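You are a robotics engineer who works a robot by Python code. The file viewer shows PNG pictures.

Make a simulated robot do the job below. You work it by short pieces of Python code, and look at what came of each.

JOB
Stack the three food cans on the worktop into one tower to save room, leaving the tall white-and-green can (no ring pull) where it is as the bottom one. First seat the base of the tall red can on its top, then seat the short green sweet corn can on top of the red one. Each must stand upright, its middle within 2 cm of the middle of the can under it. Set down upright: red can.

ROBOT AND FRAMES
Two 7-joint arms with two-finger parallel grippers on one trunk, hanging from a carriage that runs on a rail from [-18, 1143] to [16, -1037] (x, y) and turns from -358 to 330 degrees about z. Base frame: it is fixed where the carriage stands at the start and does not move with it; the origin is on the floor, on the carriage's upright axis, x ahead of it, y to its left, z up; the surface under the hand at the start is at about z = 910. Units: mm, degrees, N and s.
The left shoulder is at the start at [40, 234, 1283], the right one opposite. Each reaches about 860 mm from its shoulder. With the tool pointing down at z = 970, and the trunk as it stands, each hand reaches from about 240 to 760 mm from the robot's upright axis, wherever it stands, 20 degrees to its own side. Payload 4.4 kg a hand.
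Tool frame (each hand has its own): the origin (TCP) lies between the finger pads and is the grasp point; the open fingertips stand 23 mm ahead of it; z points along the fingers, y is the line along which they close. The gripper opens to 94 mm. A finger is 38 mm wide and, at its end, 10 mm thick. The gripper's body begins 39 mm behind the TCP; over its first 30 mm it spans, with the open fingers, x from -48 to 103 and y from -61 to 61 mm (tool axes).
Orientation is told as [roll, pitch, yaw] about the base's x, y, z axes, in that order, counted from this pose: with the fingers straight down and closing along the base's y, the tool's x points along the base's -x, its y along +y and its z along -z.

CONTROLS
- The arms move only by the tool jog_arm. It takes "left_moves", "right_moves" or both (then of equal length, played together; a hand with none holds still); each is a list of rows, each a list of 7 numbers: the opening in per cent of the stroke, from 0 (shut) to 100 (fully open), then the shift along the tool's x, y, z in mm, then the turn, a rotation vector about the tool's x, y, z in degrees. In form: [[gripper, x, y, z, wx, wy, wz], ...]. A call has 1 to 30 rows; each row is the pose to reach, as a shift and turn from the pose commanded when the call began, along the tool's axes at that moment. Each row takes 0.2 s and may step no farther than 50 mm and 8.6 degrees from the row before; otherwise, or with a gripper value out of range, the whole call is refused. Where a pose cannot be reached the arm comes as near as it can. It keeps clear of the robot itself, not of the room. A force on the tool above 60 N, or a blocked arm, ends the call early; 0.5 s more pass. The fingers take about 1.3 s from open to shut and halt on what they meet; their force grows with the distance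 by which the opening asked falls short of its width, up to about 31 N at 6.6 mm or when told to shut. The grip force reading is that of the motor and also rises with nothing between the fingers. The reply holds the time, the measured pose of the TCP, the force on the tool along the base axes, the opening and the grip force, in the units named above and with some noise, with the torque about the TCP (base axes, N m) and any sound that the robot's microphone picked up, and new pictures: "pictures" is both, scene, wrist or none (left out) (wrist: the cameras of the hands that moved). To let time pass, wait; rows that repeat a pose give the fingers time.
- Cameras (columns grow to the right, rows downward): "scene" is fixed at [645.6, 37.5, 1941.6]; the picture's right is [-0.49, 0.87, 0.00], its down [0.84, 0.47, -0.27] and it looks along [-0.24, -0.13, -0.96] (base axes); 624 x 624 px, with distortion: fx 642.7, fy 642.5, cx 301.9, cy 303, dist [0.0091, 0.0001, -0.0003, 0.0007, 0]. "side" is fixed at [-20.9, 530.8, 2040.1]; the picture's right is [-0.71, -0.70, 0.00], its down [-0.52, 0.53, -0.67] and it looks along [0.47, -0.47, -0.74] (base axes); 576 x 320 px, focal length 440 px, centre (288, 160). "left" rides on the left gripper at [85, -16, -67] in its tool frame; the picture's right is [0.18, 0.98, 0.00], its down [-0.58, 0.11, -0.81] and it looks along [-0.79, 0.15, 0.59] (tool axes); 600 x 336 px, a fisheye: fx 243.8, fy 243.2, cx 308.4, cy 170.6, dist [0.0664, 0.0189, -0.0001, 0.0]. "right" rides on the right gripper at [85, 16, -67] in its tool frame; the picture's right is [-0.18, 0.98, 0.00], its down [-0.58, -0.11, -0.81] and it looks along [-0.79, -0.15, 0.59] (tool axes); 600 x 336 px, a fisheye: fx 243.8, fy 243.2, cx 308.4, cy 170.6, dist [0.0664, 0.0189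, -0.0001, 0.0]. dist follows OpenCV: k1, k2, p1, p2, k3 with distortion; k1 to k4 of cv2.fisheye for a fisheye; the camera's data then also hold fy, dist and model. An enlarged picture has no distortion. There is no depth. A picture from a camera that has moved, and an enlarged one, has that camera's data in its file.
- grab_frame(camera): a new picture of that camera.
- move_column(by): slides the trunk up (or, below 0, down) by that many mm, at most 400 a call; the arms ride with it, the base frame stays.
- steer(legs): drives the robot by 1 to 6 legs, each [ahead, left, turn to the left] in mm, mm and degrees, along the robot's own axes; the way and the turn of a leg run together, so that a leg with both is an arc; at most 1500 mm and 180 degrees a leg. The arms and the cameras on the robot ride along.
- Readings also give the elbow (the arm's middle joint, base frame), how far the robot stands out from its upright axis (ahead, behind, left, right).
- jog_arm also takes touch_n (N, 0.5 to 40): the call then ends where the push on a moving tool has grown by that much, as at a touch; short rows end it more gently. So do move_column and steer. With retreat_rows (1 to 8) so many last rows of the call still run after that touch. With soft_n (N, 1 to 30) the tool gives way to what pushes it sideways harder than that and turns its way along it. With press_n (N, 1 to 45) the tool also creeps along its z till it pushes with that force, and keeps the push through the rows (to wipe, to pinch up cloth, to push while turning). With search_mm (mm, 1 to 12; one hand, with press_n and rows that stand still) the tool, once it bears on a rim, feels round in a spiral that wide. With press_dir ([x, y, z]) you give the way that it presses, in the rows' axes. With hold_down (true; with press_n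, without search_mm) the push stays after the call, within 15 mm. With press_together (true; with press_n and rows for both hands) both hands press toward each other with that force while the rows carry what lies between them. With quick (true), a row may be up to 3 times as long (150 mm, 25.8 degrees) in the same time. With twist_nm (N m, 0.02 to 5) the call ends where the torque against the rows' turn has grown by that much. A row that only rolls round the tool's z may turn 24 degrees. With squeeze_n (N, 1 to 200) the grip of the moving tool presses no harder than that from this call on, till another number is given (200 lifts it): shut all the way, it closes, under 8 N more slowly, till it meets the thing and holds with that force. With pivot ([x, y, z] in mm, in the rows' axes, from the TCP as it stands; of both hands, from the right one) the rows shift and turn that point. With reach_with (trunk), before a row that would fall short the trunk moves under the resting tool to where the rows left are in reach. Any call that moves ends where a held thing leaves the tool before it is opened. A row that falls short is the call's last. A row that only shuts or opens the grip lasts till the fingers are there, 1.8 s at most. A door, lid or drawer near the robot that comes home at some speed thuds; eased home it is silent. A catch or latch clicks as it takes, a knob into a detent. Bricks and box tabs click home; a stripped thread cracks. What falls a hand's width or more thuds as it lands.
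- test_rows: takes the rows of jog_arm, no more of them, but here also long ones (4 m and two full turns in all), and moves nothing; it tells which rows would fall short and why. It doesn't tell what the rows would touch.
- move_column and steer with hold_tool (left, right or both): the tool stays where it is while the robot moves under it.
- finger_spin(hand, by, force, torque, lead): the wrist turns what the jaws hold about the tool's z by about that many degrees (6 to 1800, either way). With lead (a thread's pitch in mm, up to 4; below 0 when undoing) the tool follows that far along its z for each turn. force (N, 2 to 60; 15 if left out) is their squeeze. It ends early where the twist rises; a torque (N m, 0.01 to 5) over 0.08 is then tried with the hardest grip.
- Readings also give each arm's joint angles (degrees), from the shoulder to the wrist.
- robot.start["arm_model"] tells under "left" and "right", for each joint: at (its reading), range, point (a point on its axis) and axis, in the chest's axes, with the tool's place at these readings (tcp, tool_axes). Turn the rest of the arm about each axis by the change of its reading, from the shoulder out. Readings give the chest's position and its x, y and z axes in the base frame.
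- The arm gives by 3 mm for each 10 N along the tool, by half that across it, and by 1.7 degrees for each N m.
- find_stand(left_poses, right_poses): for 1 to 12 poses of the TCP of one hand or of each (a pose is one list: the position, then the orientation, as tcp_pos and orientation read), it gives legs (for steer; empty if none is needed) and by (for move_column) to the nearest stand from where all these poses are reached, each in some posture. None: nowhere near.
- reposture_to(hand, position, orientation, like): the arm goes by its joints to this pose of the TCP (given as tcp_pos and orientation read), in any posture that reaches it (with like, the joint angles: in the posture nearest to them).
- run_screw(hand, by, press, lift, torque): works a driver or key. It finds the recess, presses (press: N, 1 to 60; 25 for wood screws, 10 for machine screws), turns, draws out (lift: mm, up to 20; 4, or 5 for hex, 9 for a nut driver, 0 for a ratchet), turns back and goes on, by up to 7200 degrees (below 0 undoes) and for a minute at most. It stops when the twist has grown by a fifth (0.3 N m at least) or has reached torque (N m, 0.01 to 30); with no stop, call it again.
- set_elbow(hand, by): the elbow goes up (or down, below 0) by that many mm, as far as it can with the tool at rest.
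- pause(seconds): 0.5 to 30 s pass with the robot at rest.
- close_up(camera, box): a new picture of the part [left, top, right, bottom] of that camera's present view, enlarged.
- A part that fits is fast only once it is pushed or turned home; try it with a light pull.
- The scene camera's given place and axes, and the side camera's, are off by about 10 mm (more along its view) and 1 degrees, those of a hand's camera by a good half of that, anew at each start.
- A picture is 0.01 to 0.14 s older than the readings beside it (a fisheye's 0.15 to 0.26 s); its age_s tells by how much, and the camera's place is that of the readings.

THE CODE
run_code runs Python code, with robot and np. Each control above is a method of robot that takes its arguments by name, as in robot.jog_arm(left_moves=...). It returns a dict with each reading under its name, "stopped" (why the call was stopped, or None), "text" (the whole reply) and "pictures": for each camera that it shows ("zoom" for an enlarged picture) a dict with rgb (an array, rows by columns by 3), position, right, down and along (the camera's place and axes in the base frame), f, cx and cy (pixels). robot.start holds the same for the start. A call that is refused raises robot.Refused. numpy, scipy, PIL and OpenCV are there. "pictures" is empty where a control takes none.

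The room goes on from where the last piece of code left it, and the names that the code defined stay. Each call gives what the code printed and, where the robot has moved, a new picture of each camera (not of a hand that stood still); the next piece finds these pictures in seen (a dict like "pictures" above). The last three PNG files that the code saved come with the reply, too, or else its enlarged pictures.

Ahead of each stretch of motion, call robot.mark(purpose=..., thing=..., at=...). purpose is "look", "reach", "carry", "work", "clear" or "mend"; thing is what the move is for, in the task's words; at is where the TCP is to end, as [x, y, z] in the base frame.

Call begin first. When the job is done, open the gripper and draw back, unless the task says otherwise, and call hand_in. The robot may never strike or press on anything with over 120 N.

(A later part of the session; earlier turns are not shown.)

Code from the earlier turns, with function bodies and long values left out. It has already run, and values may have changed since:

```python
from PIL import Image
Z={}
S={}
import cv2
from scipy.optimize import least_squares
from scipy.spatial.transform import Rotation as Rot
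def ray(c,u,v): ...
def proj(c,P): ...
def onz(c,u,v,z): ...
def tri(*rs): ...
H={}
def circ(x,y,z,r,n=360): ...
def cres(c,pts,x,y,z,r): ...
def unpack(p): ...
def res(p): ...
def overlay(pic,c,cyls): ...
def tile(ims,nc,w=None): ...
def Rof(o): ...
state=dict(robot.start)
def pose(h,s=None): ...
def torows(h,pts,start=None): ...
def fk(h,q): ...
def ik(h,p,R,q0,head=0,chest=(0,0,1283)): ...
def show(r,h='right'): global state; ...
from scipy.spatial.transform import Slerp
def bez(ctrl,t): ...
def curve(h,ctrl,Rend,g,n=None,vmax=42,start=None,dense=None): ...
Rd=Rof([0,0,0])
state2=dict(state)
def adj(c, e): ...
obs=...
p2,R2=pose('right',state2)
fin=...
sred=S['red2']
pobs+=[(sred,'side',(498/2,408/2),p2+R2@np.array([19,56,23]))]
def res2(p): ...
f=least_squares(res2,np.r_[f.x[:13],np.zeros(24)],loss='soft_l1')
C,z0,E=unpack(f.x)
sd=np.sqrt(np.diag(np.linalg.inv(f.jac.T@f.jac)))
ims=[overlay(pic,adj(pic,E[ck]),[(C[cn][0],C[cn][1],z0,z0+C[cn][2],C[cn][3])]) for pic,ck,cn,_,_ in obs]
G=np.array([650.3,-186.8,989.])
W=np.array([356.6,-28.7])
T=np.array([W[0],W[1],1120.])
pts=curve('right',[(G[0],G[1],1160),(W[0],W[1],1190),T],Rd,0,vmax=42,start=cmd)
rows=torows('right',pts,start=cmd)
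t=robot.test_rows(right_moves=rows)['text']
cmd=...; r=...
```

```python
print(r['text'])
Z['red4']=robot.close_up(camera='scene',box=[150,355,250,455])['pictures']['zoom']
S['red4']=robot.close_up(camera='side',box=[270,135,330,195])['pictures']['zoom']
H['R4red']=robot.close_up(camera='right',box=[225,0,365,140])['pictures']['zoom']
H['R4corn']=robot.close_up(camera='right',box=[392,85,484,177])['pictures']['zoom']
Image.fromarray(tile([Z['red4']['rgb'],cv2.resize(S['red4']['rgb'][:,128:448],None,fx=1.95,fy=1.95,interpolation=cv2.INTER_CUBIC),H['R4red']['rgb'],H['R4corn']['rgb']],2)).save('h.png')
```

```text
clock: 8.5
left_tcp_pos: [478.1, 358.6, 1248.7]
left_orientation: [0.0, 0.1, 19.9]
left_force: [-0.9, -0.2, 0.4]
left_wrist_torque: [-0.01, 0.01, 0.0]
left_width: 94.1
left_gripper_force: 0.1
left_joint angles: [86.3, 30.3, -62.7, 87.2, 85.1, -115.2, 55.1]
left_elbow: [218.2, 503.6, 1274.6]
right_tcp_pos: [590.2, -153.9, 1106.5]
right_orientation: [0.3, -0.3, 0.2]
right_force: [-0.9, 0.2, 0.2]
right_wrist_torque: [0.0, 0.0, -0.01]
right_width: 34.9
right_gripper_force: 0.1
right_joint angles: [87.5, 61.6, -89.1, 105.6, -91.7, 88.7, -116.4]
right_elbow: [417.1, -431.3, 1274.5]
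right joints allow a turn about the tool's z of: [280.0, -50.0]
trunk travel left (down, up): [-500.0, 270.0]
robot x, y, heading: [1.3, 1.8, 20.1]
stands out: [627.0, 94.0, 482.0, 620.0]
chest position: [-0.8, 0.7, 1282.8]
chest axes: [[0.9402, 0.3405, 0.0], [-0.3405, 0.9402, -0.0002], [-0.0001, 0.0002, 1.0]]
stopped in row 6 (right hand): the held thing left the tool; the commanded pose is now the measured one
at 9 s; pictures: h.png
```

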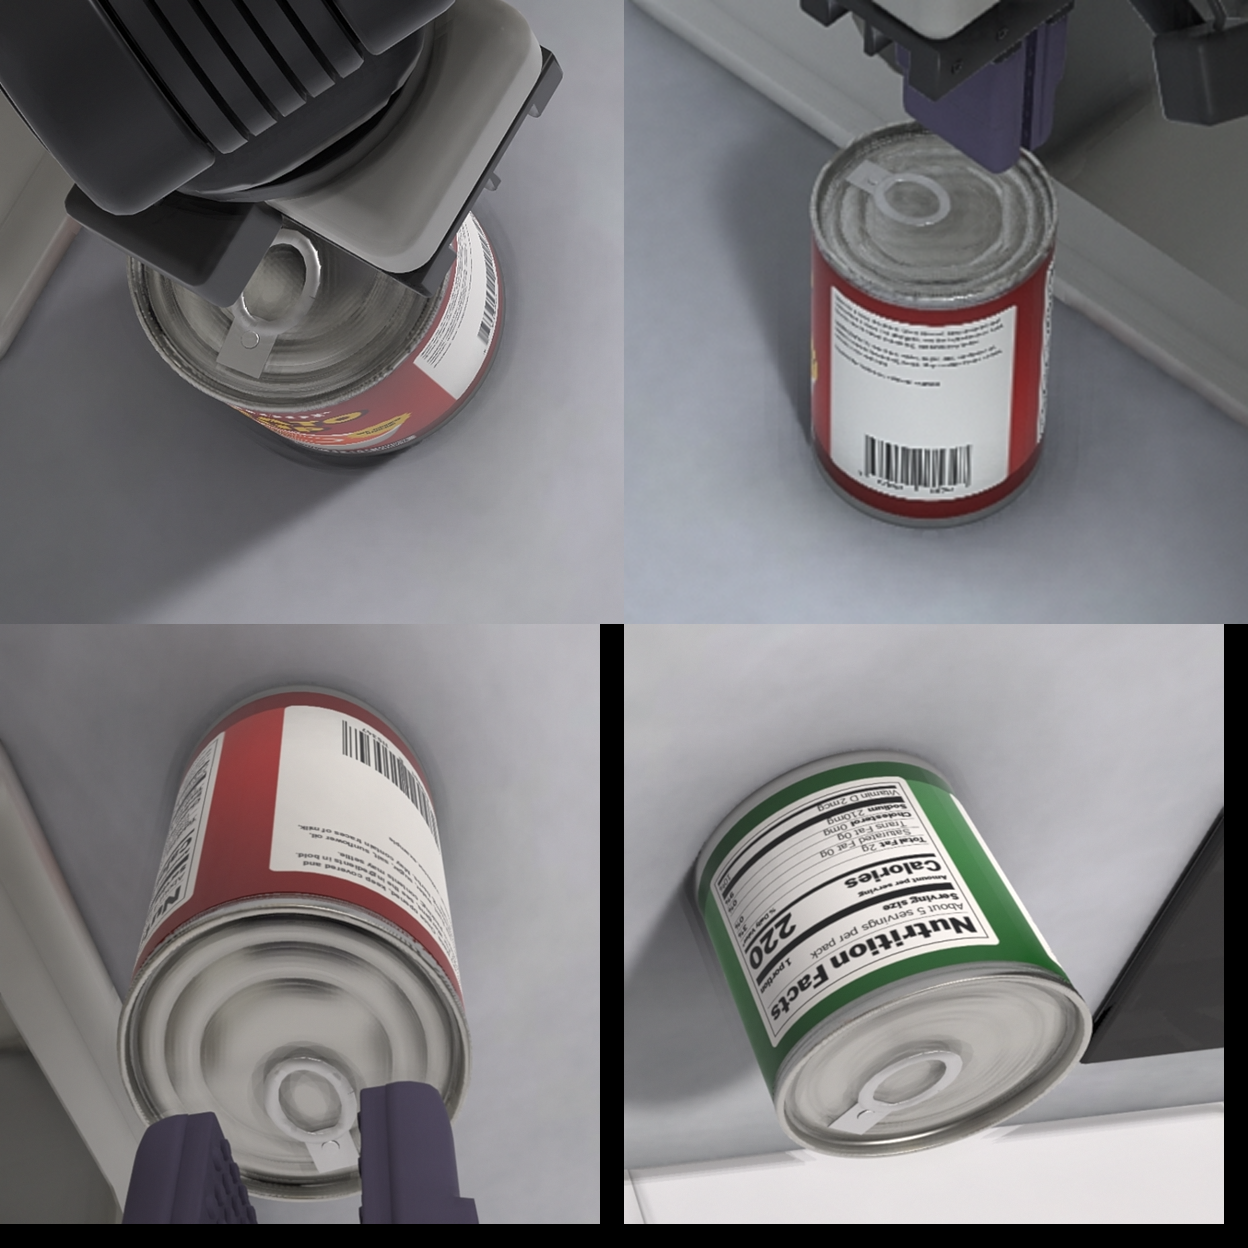

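```python
def fitcirc(views,x0,z,r,freez=False):
    def rr(p):
        o=[]
        for pic,ck,pts,w in views: o+=list(w*np.array(cres(adj(pic,E[ck]),pts,p[0],p[1],p[2] if freez else z,r)))
        return o
    s=least_squares(rr,list(x0)+([z] if freez else []));return s.x,np.array(s.fun)
zt=z0+C['red'][2]
vR=(H['R4red'],'right',[(117,425),(471,420),(295,274),(300,576),(160,325),(430,325)],1)
vS=(S['red4'],'side',[(187/1.95+128,205/1.95),(434/1.95+128,210/1.95),(310/1.95+128,305/1.95)],1)
vZ=(Z['red4'],'scene',[(125,262),(285,409),(180,377),(390,373)],1)
for v in(vR,vS,vZ):print(fitcirc([v],(622,-165),zt,38.2))
x,_=fitcirc([vR],(622,-165),zt,38.2)
ims=[overlay(p,adj(p,E[k]),[(x[0],x[1],z0,zt,38.2)]) for p,k,_,_ in(vR,vS,vZ)]
ims.append(overlay(H['R3red'],adj(H['R3red'],E['right']),[(G[0],G[1],z0,zt,38.2)]))
ims.append(overlay(H['R4corn'],adj(H['R4corn'],E['right']),[(C['corn'][0],C['corn'][1],z0,z0+C['corn'][2],35)]))
Image.fromarray(tile(ims,3)).save('o1.png')
```

```text
(array([ 617.9 , -162.04]), array([ 0.39, -0.42,  0.12,  0.55, -0.28,  0.91]))
(array([ 616.27, -165.2 ]), array([-0.61, -0.61, -0.03]))
(array([ 615.03, -165.6 ]), array([-0.16, -0.45,  0.42,  0.17]))
at 9 s; pictures: o1.png
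```

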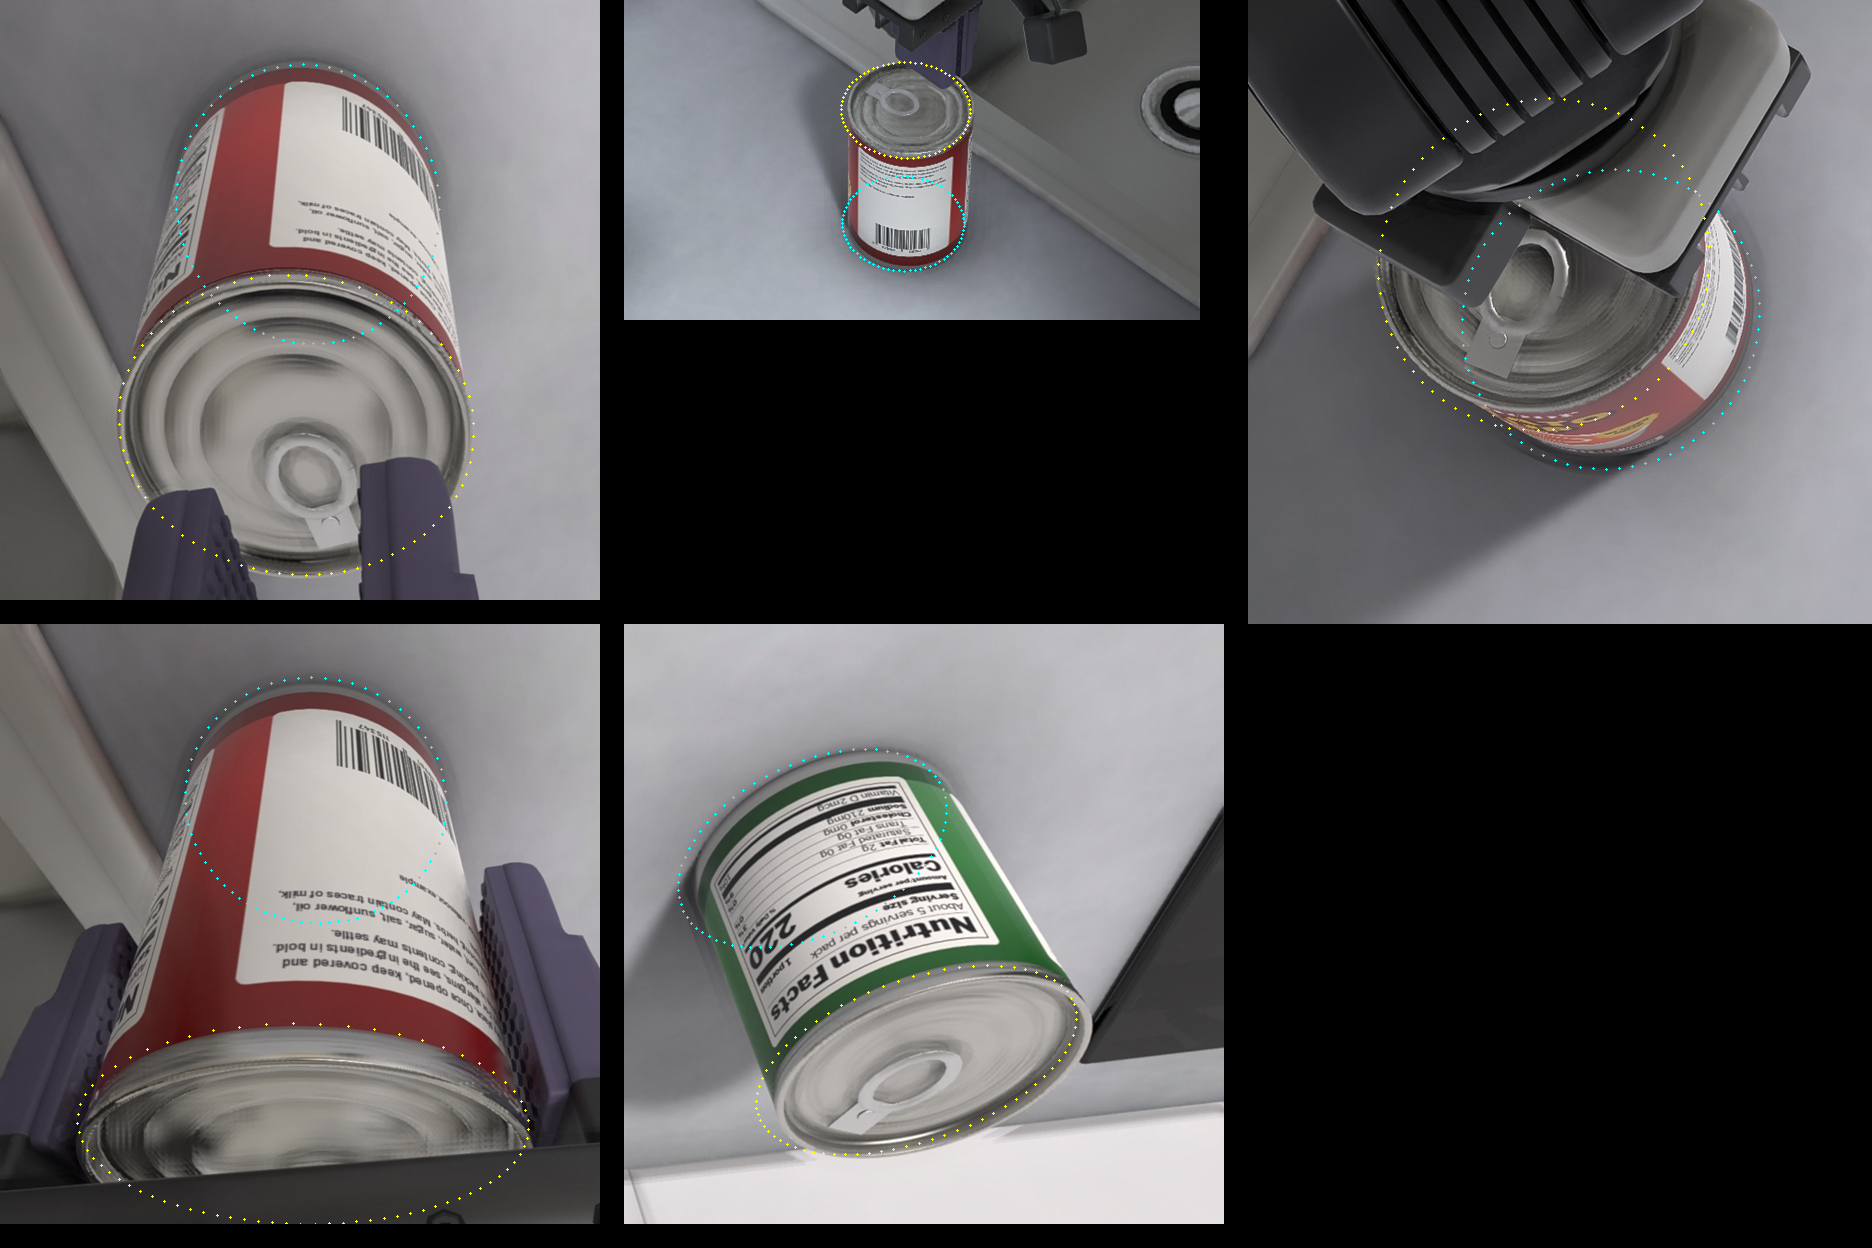

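```python
G=np.array([616.3,-165.0,985.])
robot.mark(purpose='mend',thing='tall red can',at=list(G))
st=pose('right')
T=np.array([G[0],G[1],1062.])
pts=curve('right',[(G[0],G[1],1095),T],Rd,100,n=6,start=st)
r=robot.jog_arm(right_moves=torows('right',pts,start=st));show(r);cmd=(T,Rd)
state5=dict(state)
H['R5red']=robot.close_up(camera='right',box=[215,5,375,165])['pictures']['zoom']
H['R5corn']=robot.close_up(camera='right',box=[400,80,510,190])['pictures']['zoom']
Image.fromarray(cv2.resize(tile([overlay(H['R5red'],adj(H['R5red'],E['right']),[(G[0],G[1],z0,1019,38)]),overlay(H['R5corn'],adj(H['R5corn'],E['right']),[(C['corn'][0],C['corn'][1],z0,z0+C['corn'][2],35)])],2),None,fx=1.5,fy=1.5)).save('h.png')
```

```text
stopped None t 10.6
  tcp_pos [616.6, -165.9, 1061.0]
  orientation [-0.4, 0.1, 0.1]
  force [-0.3, -0.1, 0.5]
  wrist_torque [0.01, 0.02, 0.02]
  width 93.7
  gripper_force 0.2
  joint angles [83.2, 60.1, -90.4, 98.8, -94.4, 84.7, -121.2]
  elbow [425.0, -422.4, 1257.1]
  [1.3, 1.8, 20.1] [-0.9, 0.9, 1282.7]
at 11 s; pictures: scene, right, side, h.png
```

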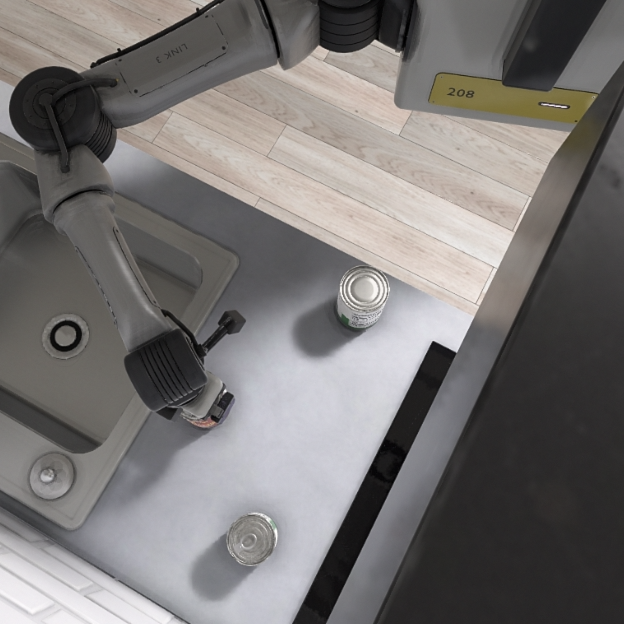

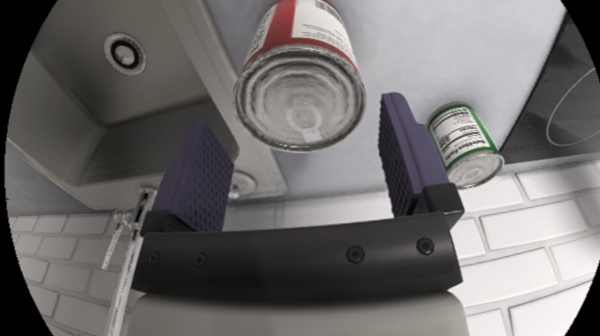

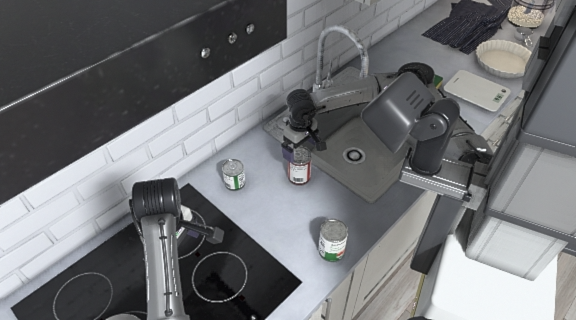

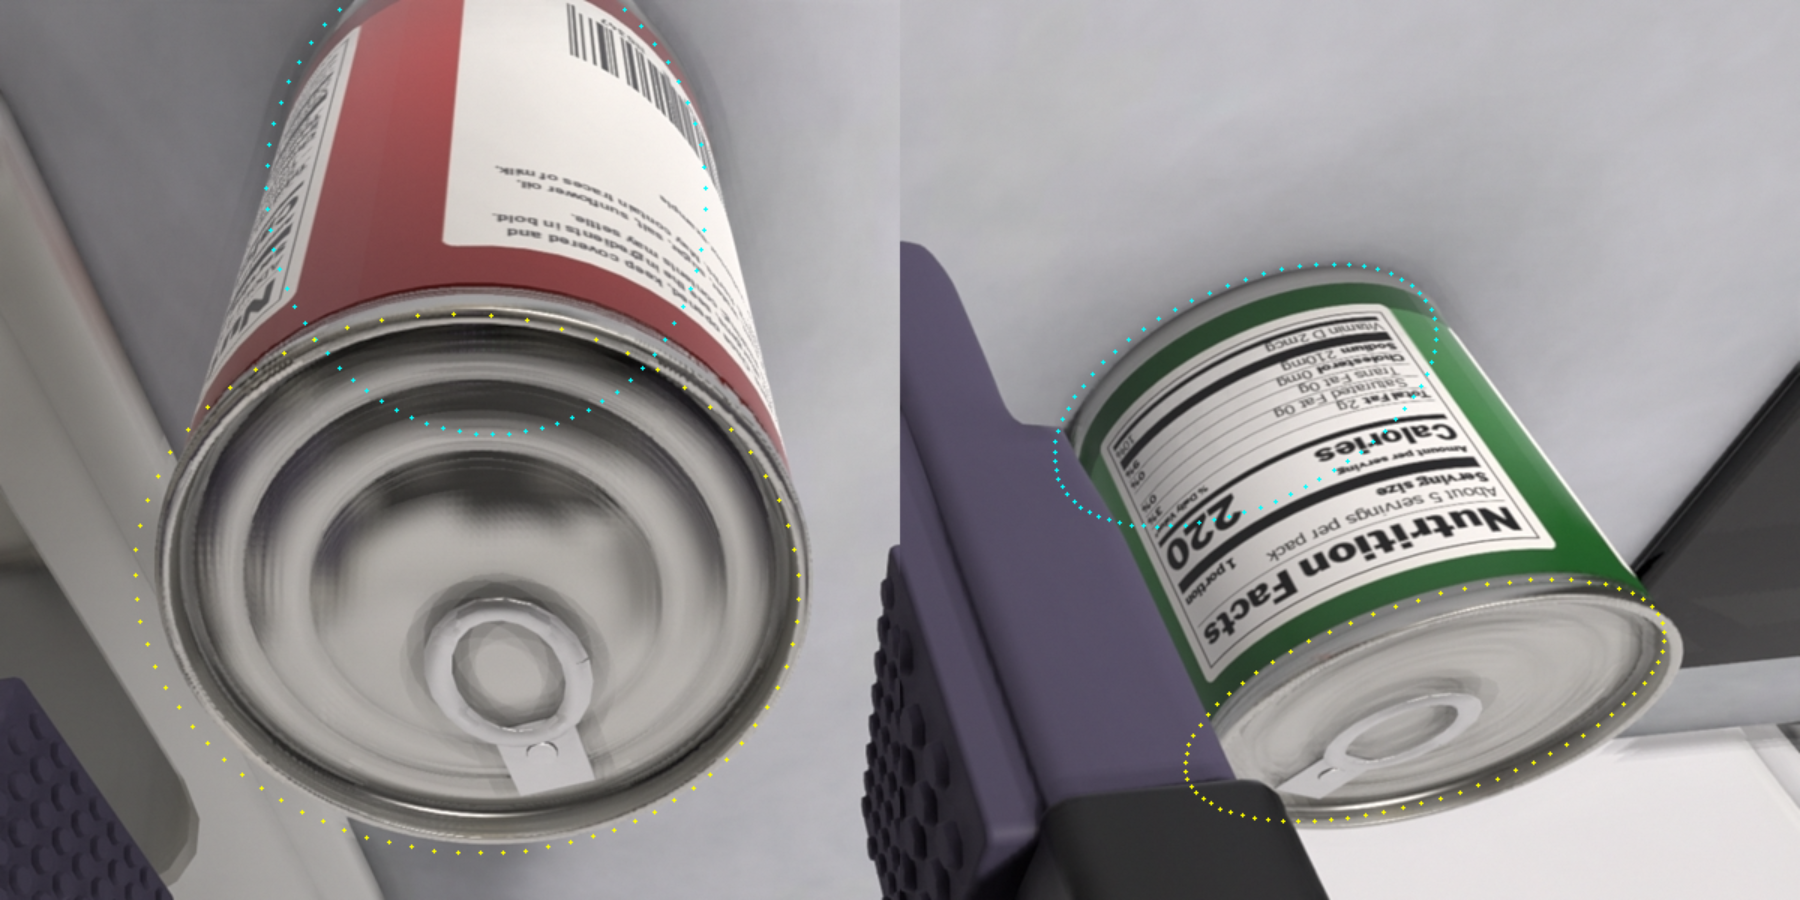

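```python
G=np.array([615.8,-163.4,986.])
pts=curve('right',[(G[0],G[1],1050),(G[0],G[1],1030),G],Rd,100,vmax=24,start=cmd)
pts+=[(0,G,Rd)]
pts=pts[:-1]+[(100,G,Rd),(0,G,Rd)]
r=robot.jog_arm(right_moves=torows('right',pts,start=cmd),squeeze_n=200);show(r);cmd=(G,Rd)
box=[180,15,410,245]
a=robot.close_up(camera='right',box=box)['pictures']['zoom'];state6=dict(state);H['R6']=a
if r['stopped'] is None and 72<r['right_width']<78:
    pts=[(0,G+[0,0,d],Rd) for d in(1.5,4,7,10,12)]
    r=robot.jog_arm(right_moves=torows('right',pts,start=cmd));show(r);cmd=(pts[-1][1],Rd)
    b=robot.close_up(camera='right',box=box)['pictures']['zoom'];H['R7']=b
    s=robot.close_up(camera='side',box=[270,135,330,195])['pictures']['zoom']
    Image.fromarray(tile([a['rgb'],b['rgb'],s['rgb']],3)).save('h.png')
```

```text
stopped None t 13.4
  tcp_pos [615.8, -163.7, 982.3]
  orientation [-0.3, 0.1, -0.1]
  force [0.7, -0.6, 0.0]
  wrist_torque [-0.03, 0.03, -0.02]
  width 74.0
  gripper_force 31.0
  joint angles [75.9, 57.8, -93.1, 95.1, -99.0, 76.0, -121.5]
  elbow [424.3, -419.1, 1229.1]
  [1.3, 1.8, 20.1] [0.1, 0.3, 1286.6]
stopped None t 14.7
  tcp_pos [614.6, -162.7, 995.6]
  orientation [-0.3, 0.1, 0.0]
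  force [0.0, 0.1, -4.5]
  wrist_torque [0.03, -0.01, 0.01]
  width 74.0
  gripper_force 30.8
  joint angles [76.9, 58.3, -92.5, 95.9, -98.4, 77.4, -121.5]
  elbow [424.3, -416.9, 1236.2]
  [1.3, 1.8, 20.1] [-0.1, 0.4, 1286.6]
at 15 s; pictures: scene, right, side, h.png
```

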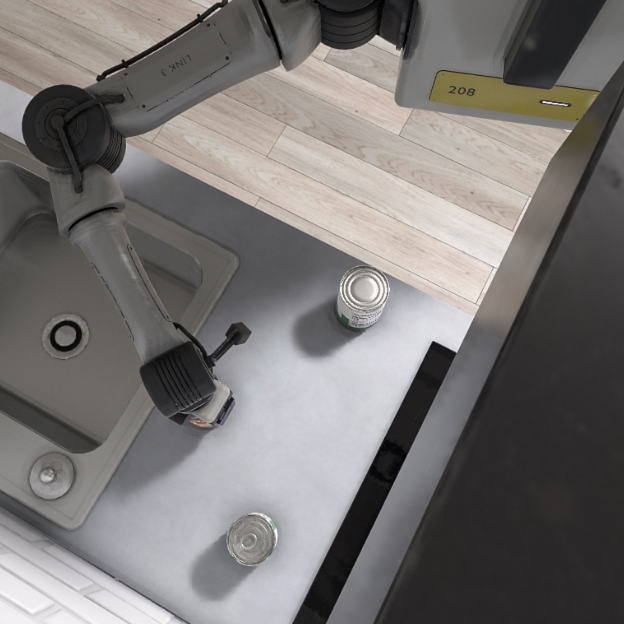

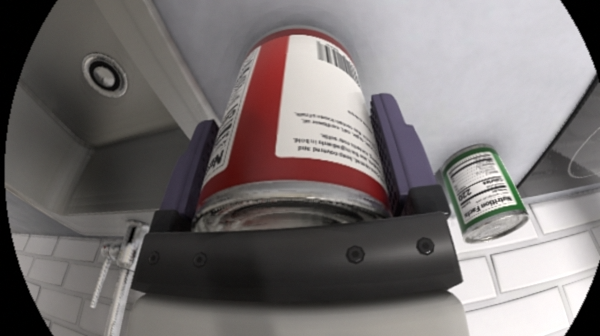

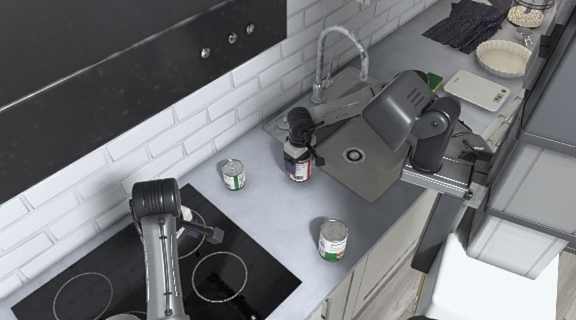

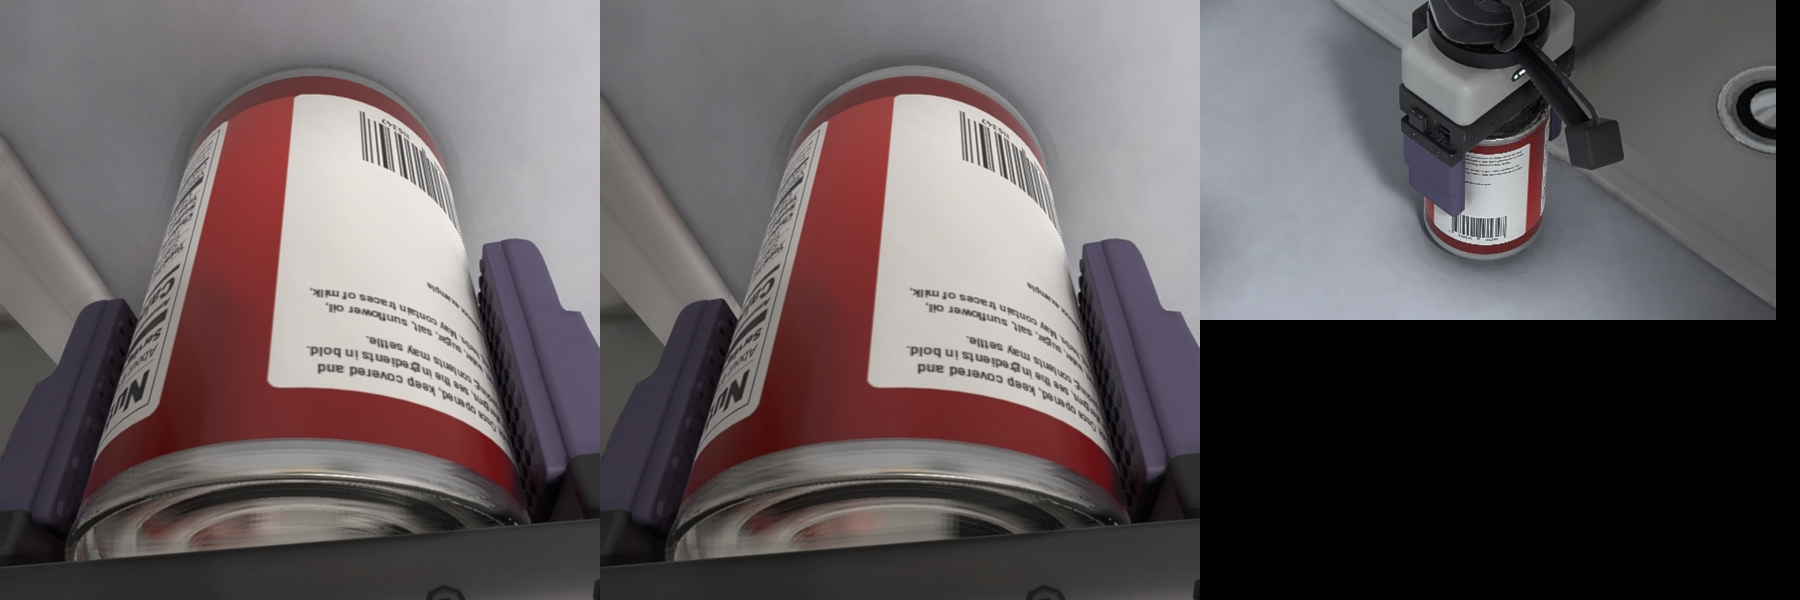

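```python
W=np.array([356.6,-27.8])
robot.mark(purpose='carry',thing='tall red can',at=[W[0],W[1],1092])
T=np.array([W[0],W[1],1112.])
D=bez([cmd[0],(520,-113,1020),(480,-92,1150),(W[0],W[1],1165),T],np.linspace(0,1,400))
def curve2(D,Rs,Rend,g,n,ramp=4.5):
    s=np.r_[0,np.cumsum(np.linalg.norm(np.diff(D,axis=0),axis=1))];L=s[-1]
    k=np.arange(n)+.5
    w=np.sin(np.minimum(1,np.minimum(k+.3,n-k+.3)/ramp)*np.pi/2)**1.5;u=np.cumsum(w)/w.sum()
    sl=Slerp([0,1],Rot.from_matrix([Rs,Rend]))
    return [(g,np.array([np.interp(a*L,s,D[:,j]) for j in range(3)]),sl(min(a,1)).as_matrix()) for a in u]
pts=curve2(D,Rd,Rd,0,18)
prev=cmd[0];ok=True
for g,p,_ in pts:
    d=np.hypot(*(p[:2]-W));print(p.round(),round(d),round(p[2]-1092),round(np.linalg.norm(p-prev),1));prev=p
    if d<100 and p[2]<1108: ok=False
rows=torows('right',pts,start=cmd);t=robot.test_rows(right_moves=rows)['text'];print(t,ok)
if ok and 'every row' in t:
    r=robot.jog_arm(right_moves=rows);show(r);cmd=(T,Rd)
    state8=dict(state)
    Z['h1']=robot.close_up(camera='scene',box=[305,230,425,350])['pictures']['zoom']
    S['h1']=robot.close_up(camera='side',box=[293,185,373,265])['pictures']['zoom']
    H['R8']=robot.close_up(camera='right',box=box)['pictures']['zoom']
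    Image.fromarray(tile([Z['h1']['rgb'],cv2.resize(S['h1']['rgb'][:,128:448],None,fx=1.95,fy=1.95,interpolation=cv2.INTER_CUBIC),H['R8']['rgb']],3)).save('h.png')
```

```text
[ 613. -162.  999.] 289 -93 3.4
[ 604. -157. 1001.] 279 -91 10.7
[ 589. -149. 1008.] 262 -84 17.9
[ 571. -140. 1018.] 242 -74 22.6
[ 554. -131. 1031.] 222 -61 23.7
[ 537. -122. 1045.] 203 -47 23.7
[ 520. -113. 1060.] 184 -32 23.7
[ 504. -105. 1074.] 166 -18 23.7
[ 487.  -96. 1089.] 147 -3 23.7
[ 470.  -87. 1102.] 128 10 23.7
[ 452.  -78. 1115.] 108 23 23.7
[ 433.  -68. 1125.] 86 33 23.7
[ 414.  -57. 1133.] 64 41 23.7
[ 393.  -47. 1138.] 41 46 23.6
[ 373.  -36. 1135.] 19 43 22.5
[ 360.  -30. 1125.] 4 33 17.6
[ 357.  -28. 1115.] 0 23 10.6
[ 357.  -28. 1112.] 0 20 3.4
every row is in reach True
stopped None t 18.9
  tcp_pos [356.3, -27.3, 1109.2]
  orientation [-0.3, 0.1, 0.0]
  force [0.1, -0.8, -5.0]
  wrist_torque [0.0, 0.03, 0.0]
  width 74.0
  gripper_force 30.7
  joint angles [84.8, 44.3, -88.5, 140.2, -93.8, 91.6, -64.3]
  elbow [468.4, -335.4, 1262.9]
  [1.3, 1.8, 20.1] [0.8, 0.1, 1290.1]
at 19 s; pictures: scene, right, side, h.png
```

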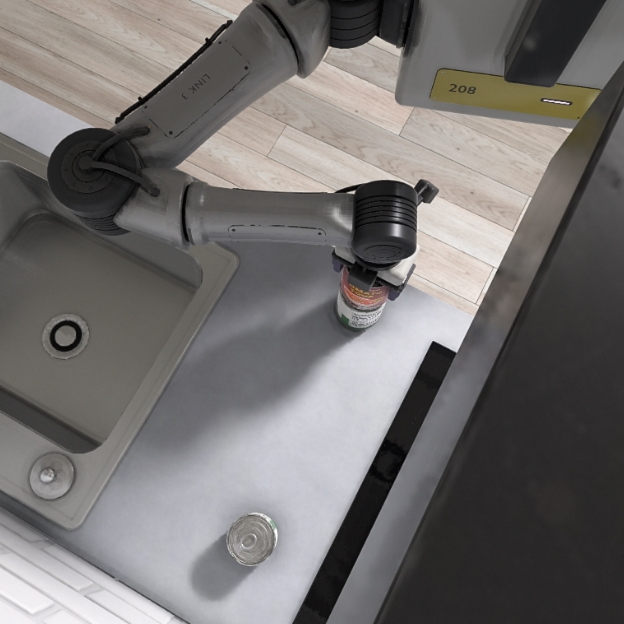

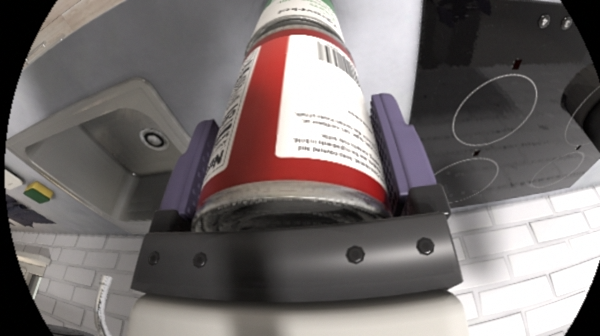

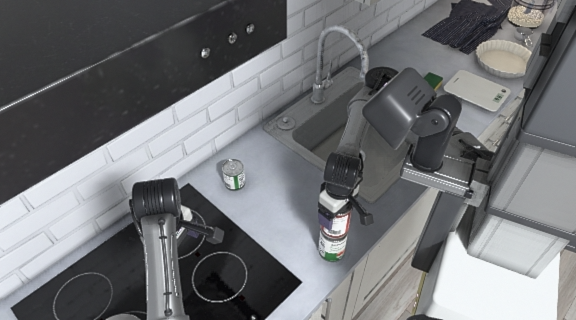

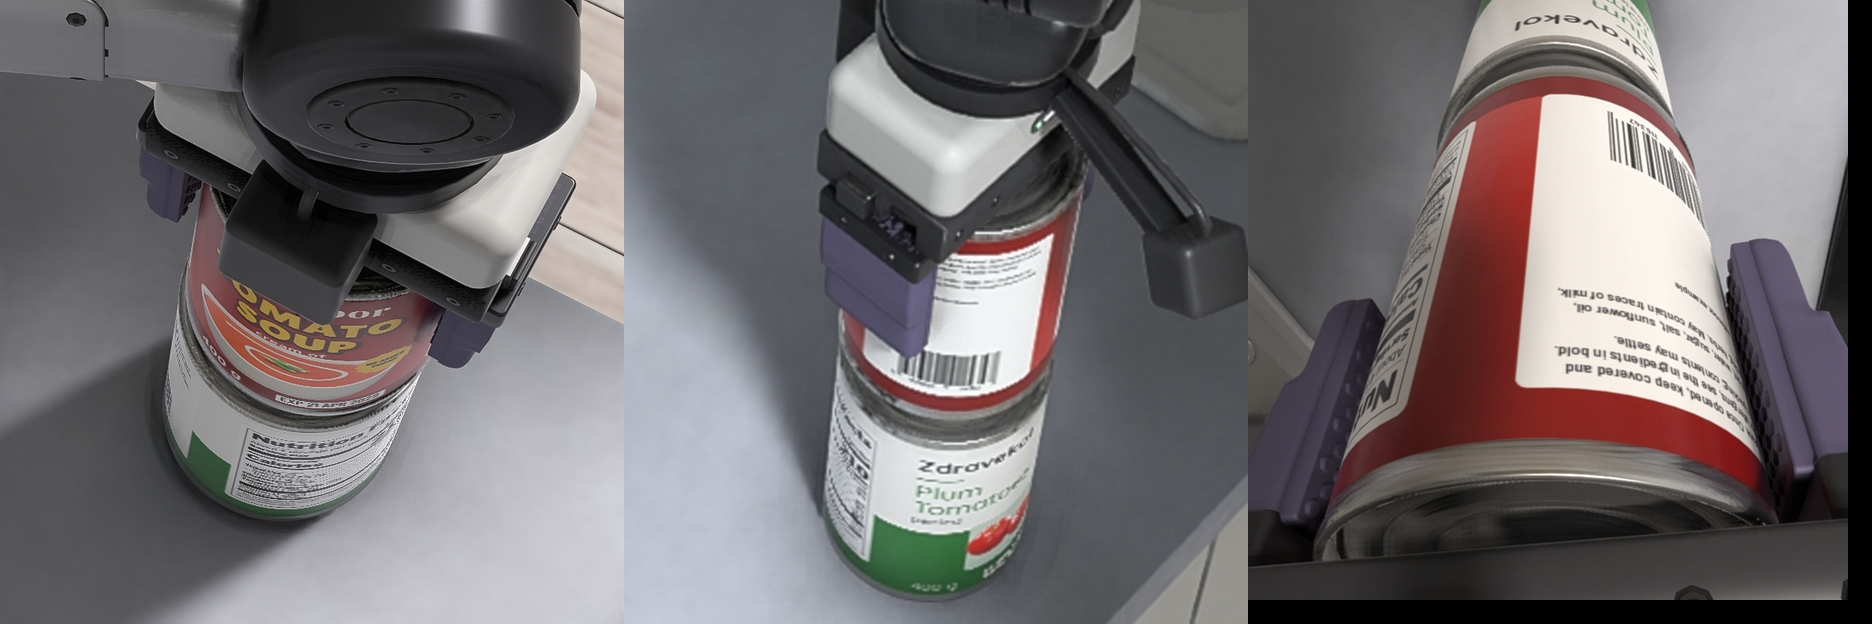

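```python
Z['h2']=robot.close_up(camera='scene',box=[325,255,405,335])['pictures']['zoom']
S['h2']=robot.close_up(camera='side',box=[309,210,359,250])['pictures']['zoom']
H['R8b']=robot.close_up(camera='right',box=[240,0,360,80])['pictures']['zoom']
zb=1109.2-73.3
cy=[(356.6,-28.7,909,1018.6,37.6)]
def ov(p,k,cyl,s):
    im=cv2.resize(p['rgb'],None,fx=s,fy=s,interpolation=cv2.INTER_CUBIC)
    c=adj(p,E[k])
    for (x,y,z,r,col) in cyl:
        for u,v in proj(c,circ(x,y,z,r,60)):
            if abs(u)<5000 and abs(v)<5000: cv2.circle(im,(int((u+.5)*s),int((v+.5)*s)),1,col,-1)
    return im
cy=[(356.6,-28.7,1018.6,37.6,(255,255,0)),(356.6,-28.7,zb,37,(0,255,255))]
Image.fromarray(ov(Z['h2'],'scene',cy,2)).save('a.png')
Image.fromarray(ov(S['h2'],'side',cy,3)).save('b.png')
Image.fromarray(ov(H['R8b'],'right',cy,2)).save('c.png')
```

```text
at 19 s; pictures: a.png, b.png, c.png
```

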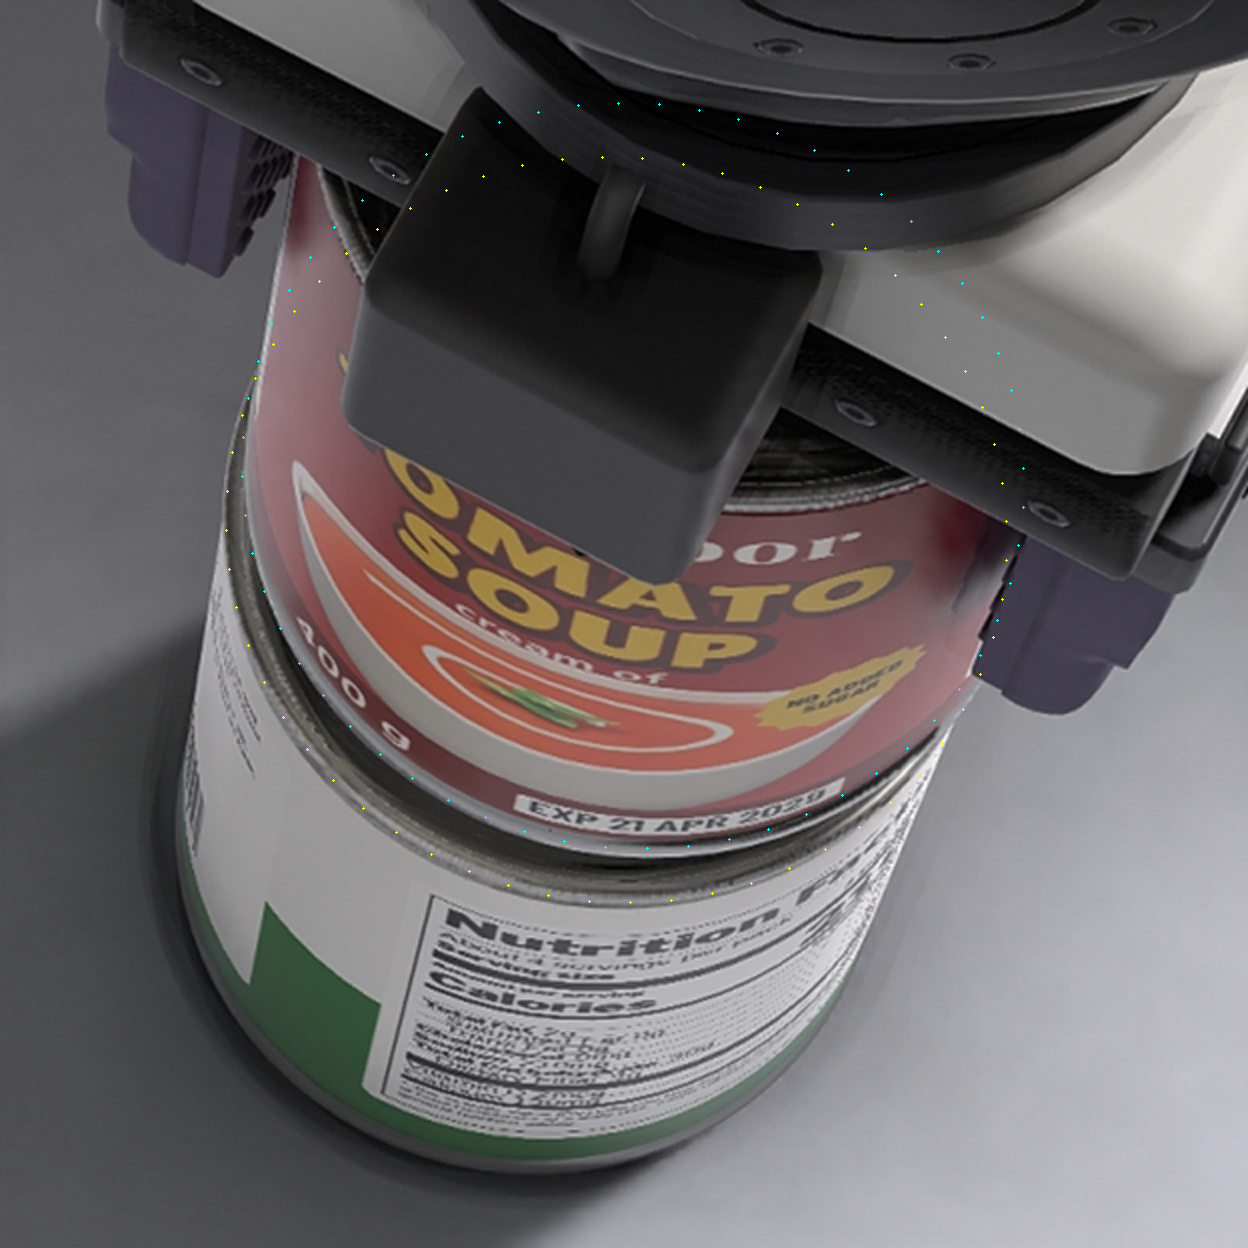

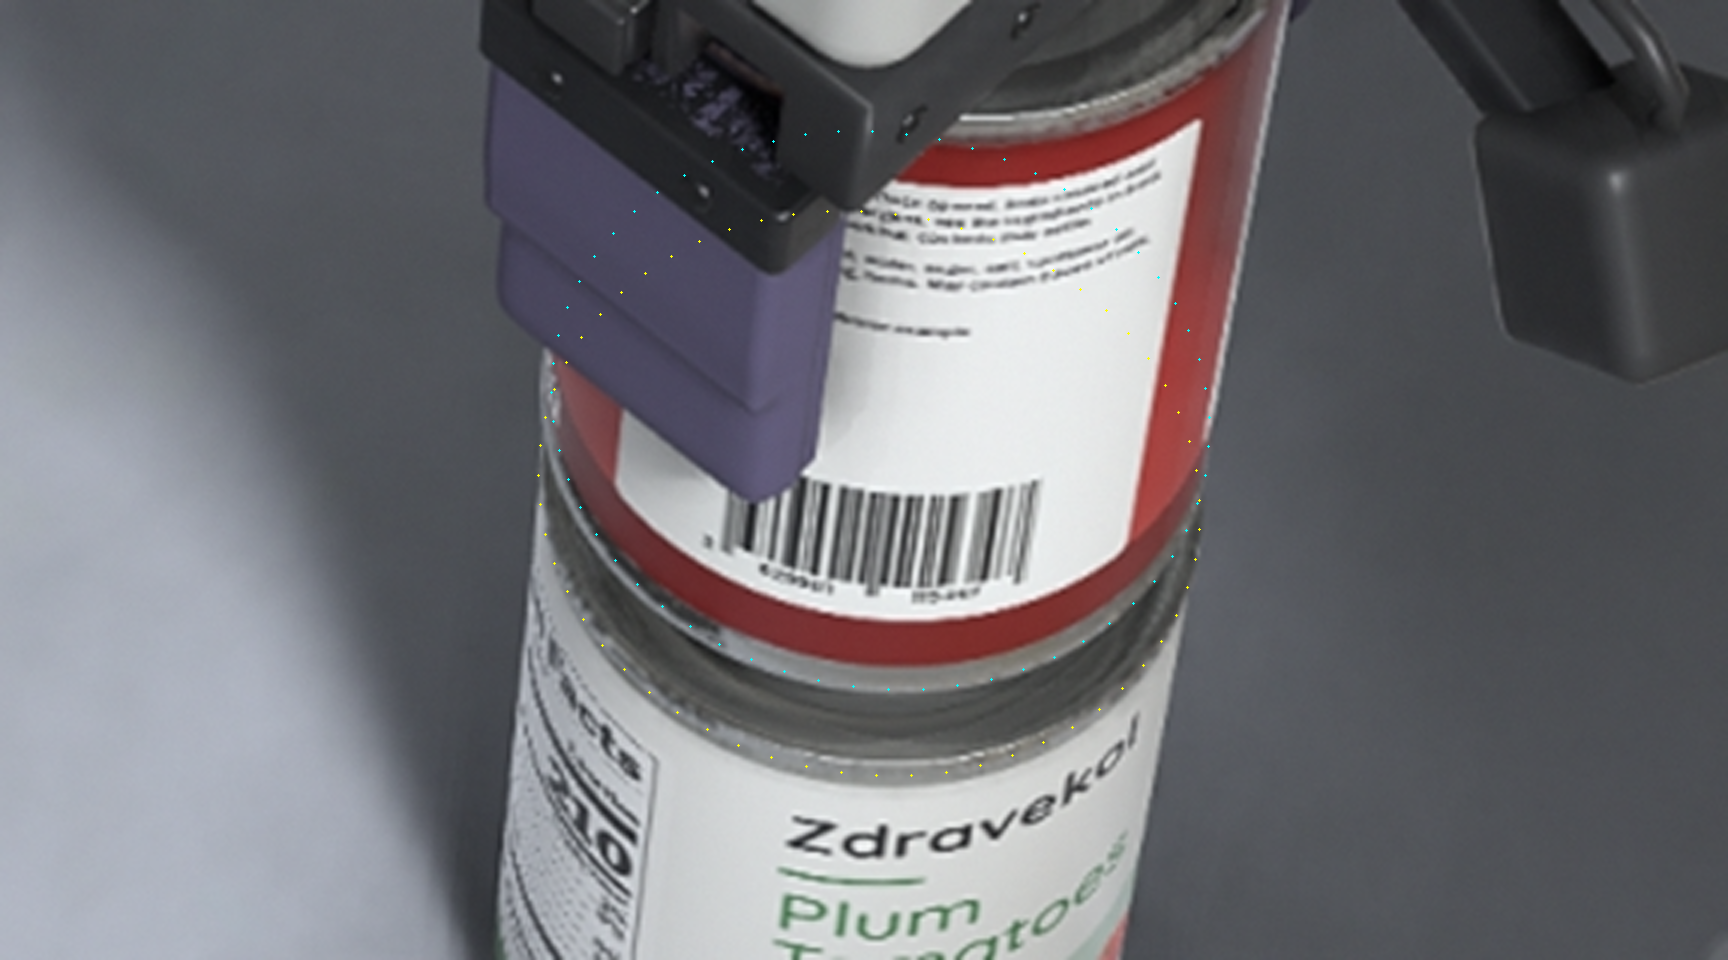

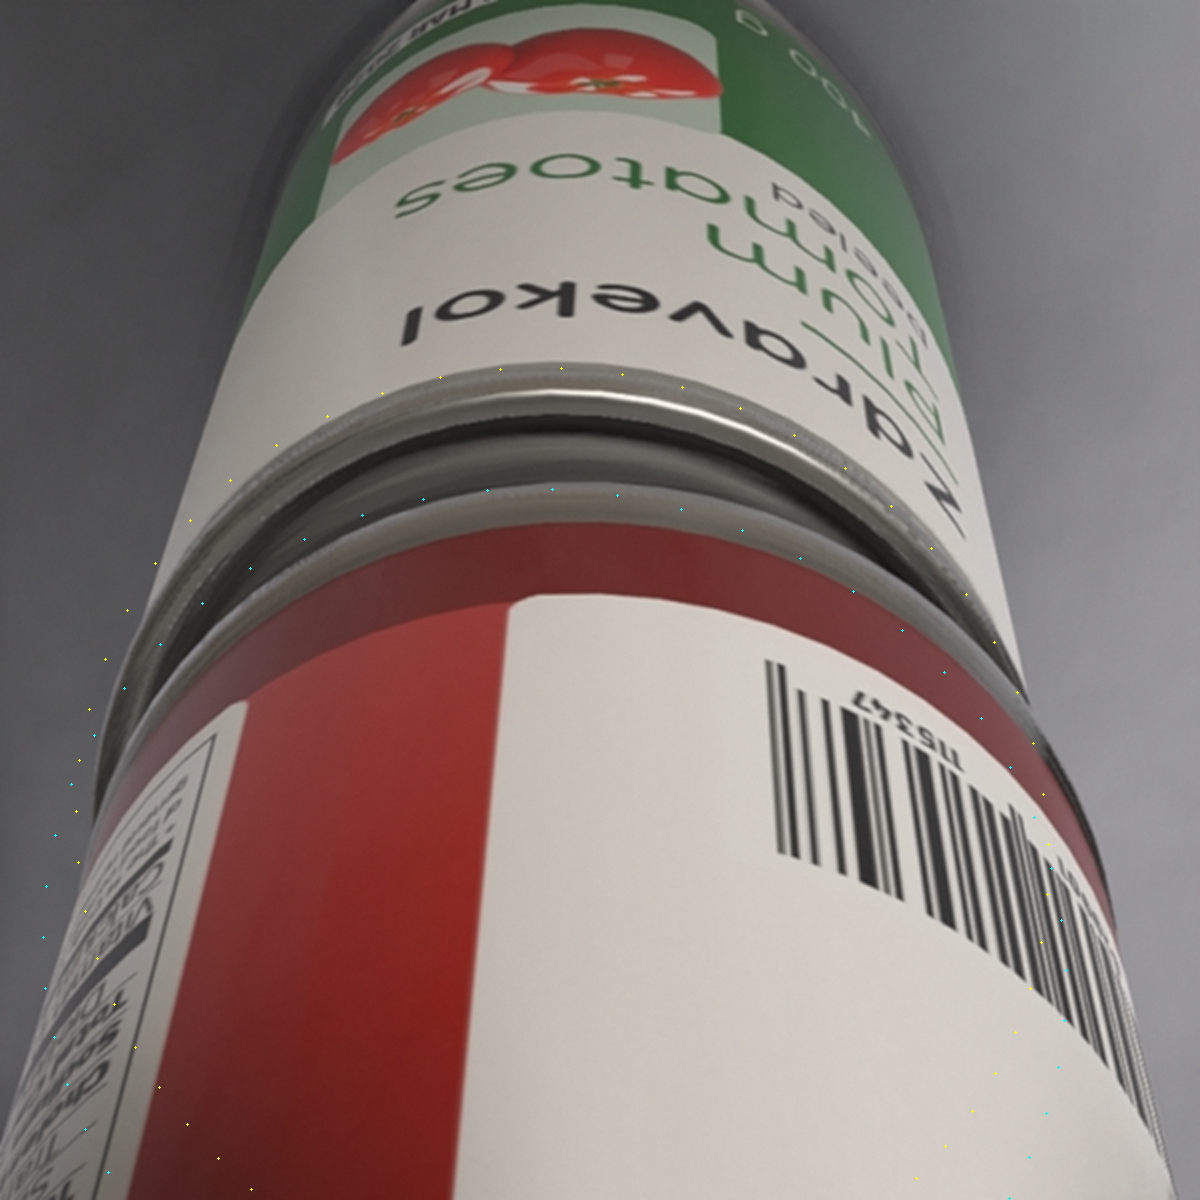

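```python
T=cmd[0]+[-0.3,-0.9,0]
pts=[(0,T-[0,0,d],Rd) for d in(3,7.5,11,12.7,14,15,16,17,18,19,20,21,22,23)]
r=robot.jog_arm(right_moves=torows('right',pts,start=cmd),touch_n=3.5);show(r);print(r['text'].split('\n')[-3:])
Z['h3']=robot.close_up(camera='scene',box=[325,255,405,335])['pictures']['zoom']
S['h3']=robot.close_up(camera='side',box=[309,210,359,250])['pictures']['zoom']
H['R9']=robot.close_up(camera='right',box=[240,0,360,80])['pictures']['zoom']
Image.fromarray(tile([Z['h3']['rgb'],cv2.resize(S['h3']['rgb'][:,128:448],None,fx=1.95,fy=1.95,interpolation=cv2.INTER_CUBIC),H['R9']['rgb']],3)).save('h.png')
```

```text
stopped stopped in row 10 (right hand): the force on the tool changed by as much as was asked; the commanded pose now lies on the row's line, as far along as the tool got t 21.4
  tcp_pos [356.8, -27.8, 1093.5]
  orientation [-0.3, 0.1, 0.0]
  force [-0.6, -0.5, -2.8]
  wrist_torque [0.02, -0.01, -0.03]
  width 74.0
  gripper_force 31.3
  joint angles [82.8, 44.4, -89.8, 140.1, -96.8, 90.9, -64.5]
  elbow [470.6, -335.9, 1257.8]
  [1.3, 1.8, 20.1] [0.8, 0.1, 1290.1]
['chest position: [0.8, 0.1, 1290.1]', 'chest axes: [[0.9402, 0.3406, -0.0001], [-0.3406, 0.9402, 0.0], [0.0001, 0.0, 1.0]]', "stopped in row 10 (right hand): the force on the tool changed by as much as was asked; the commanded pose now lies on the row's line, as far along as the tool got"]
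at 21 s; pictures: scene, right, side, h.png
```

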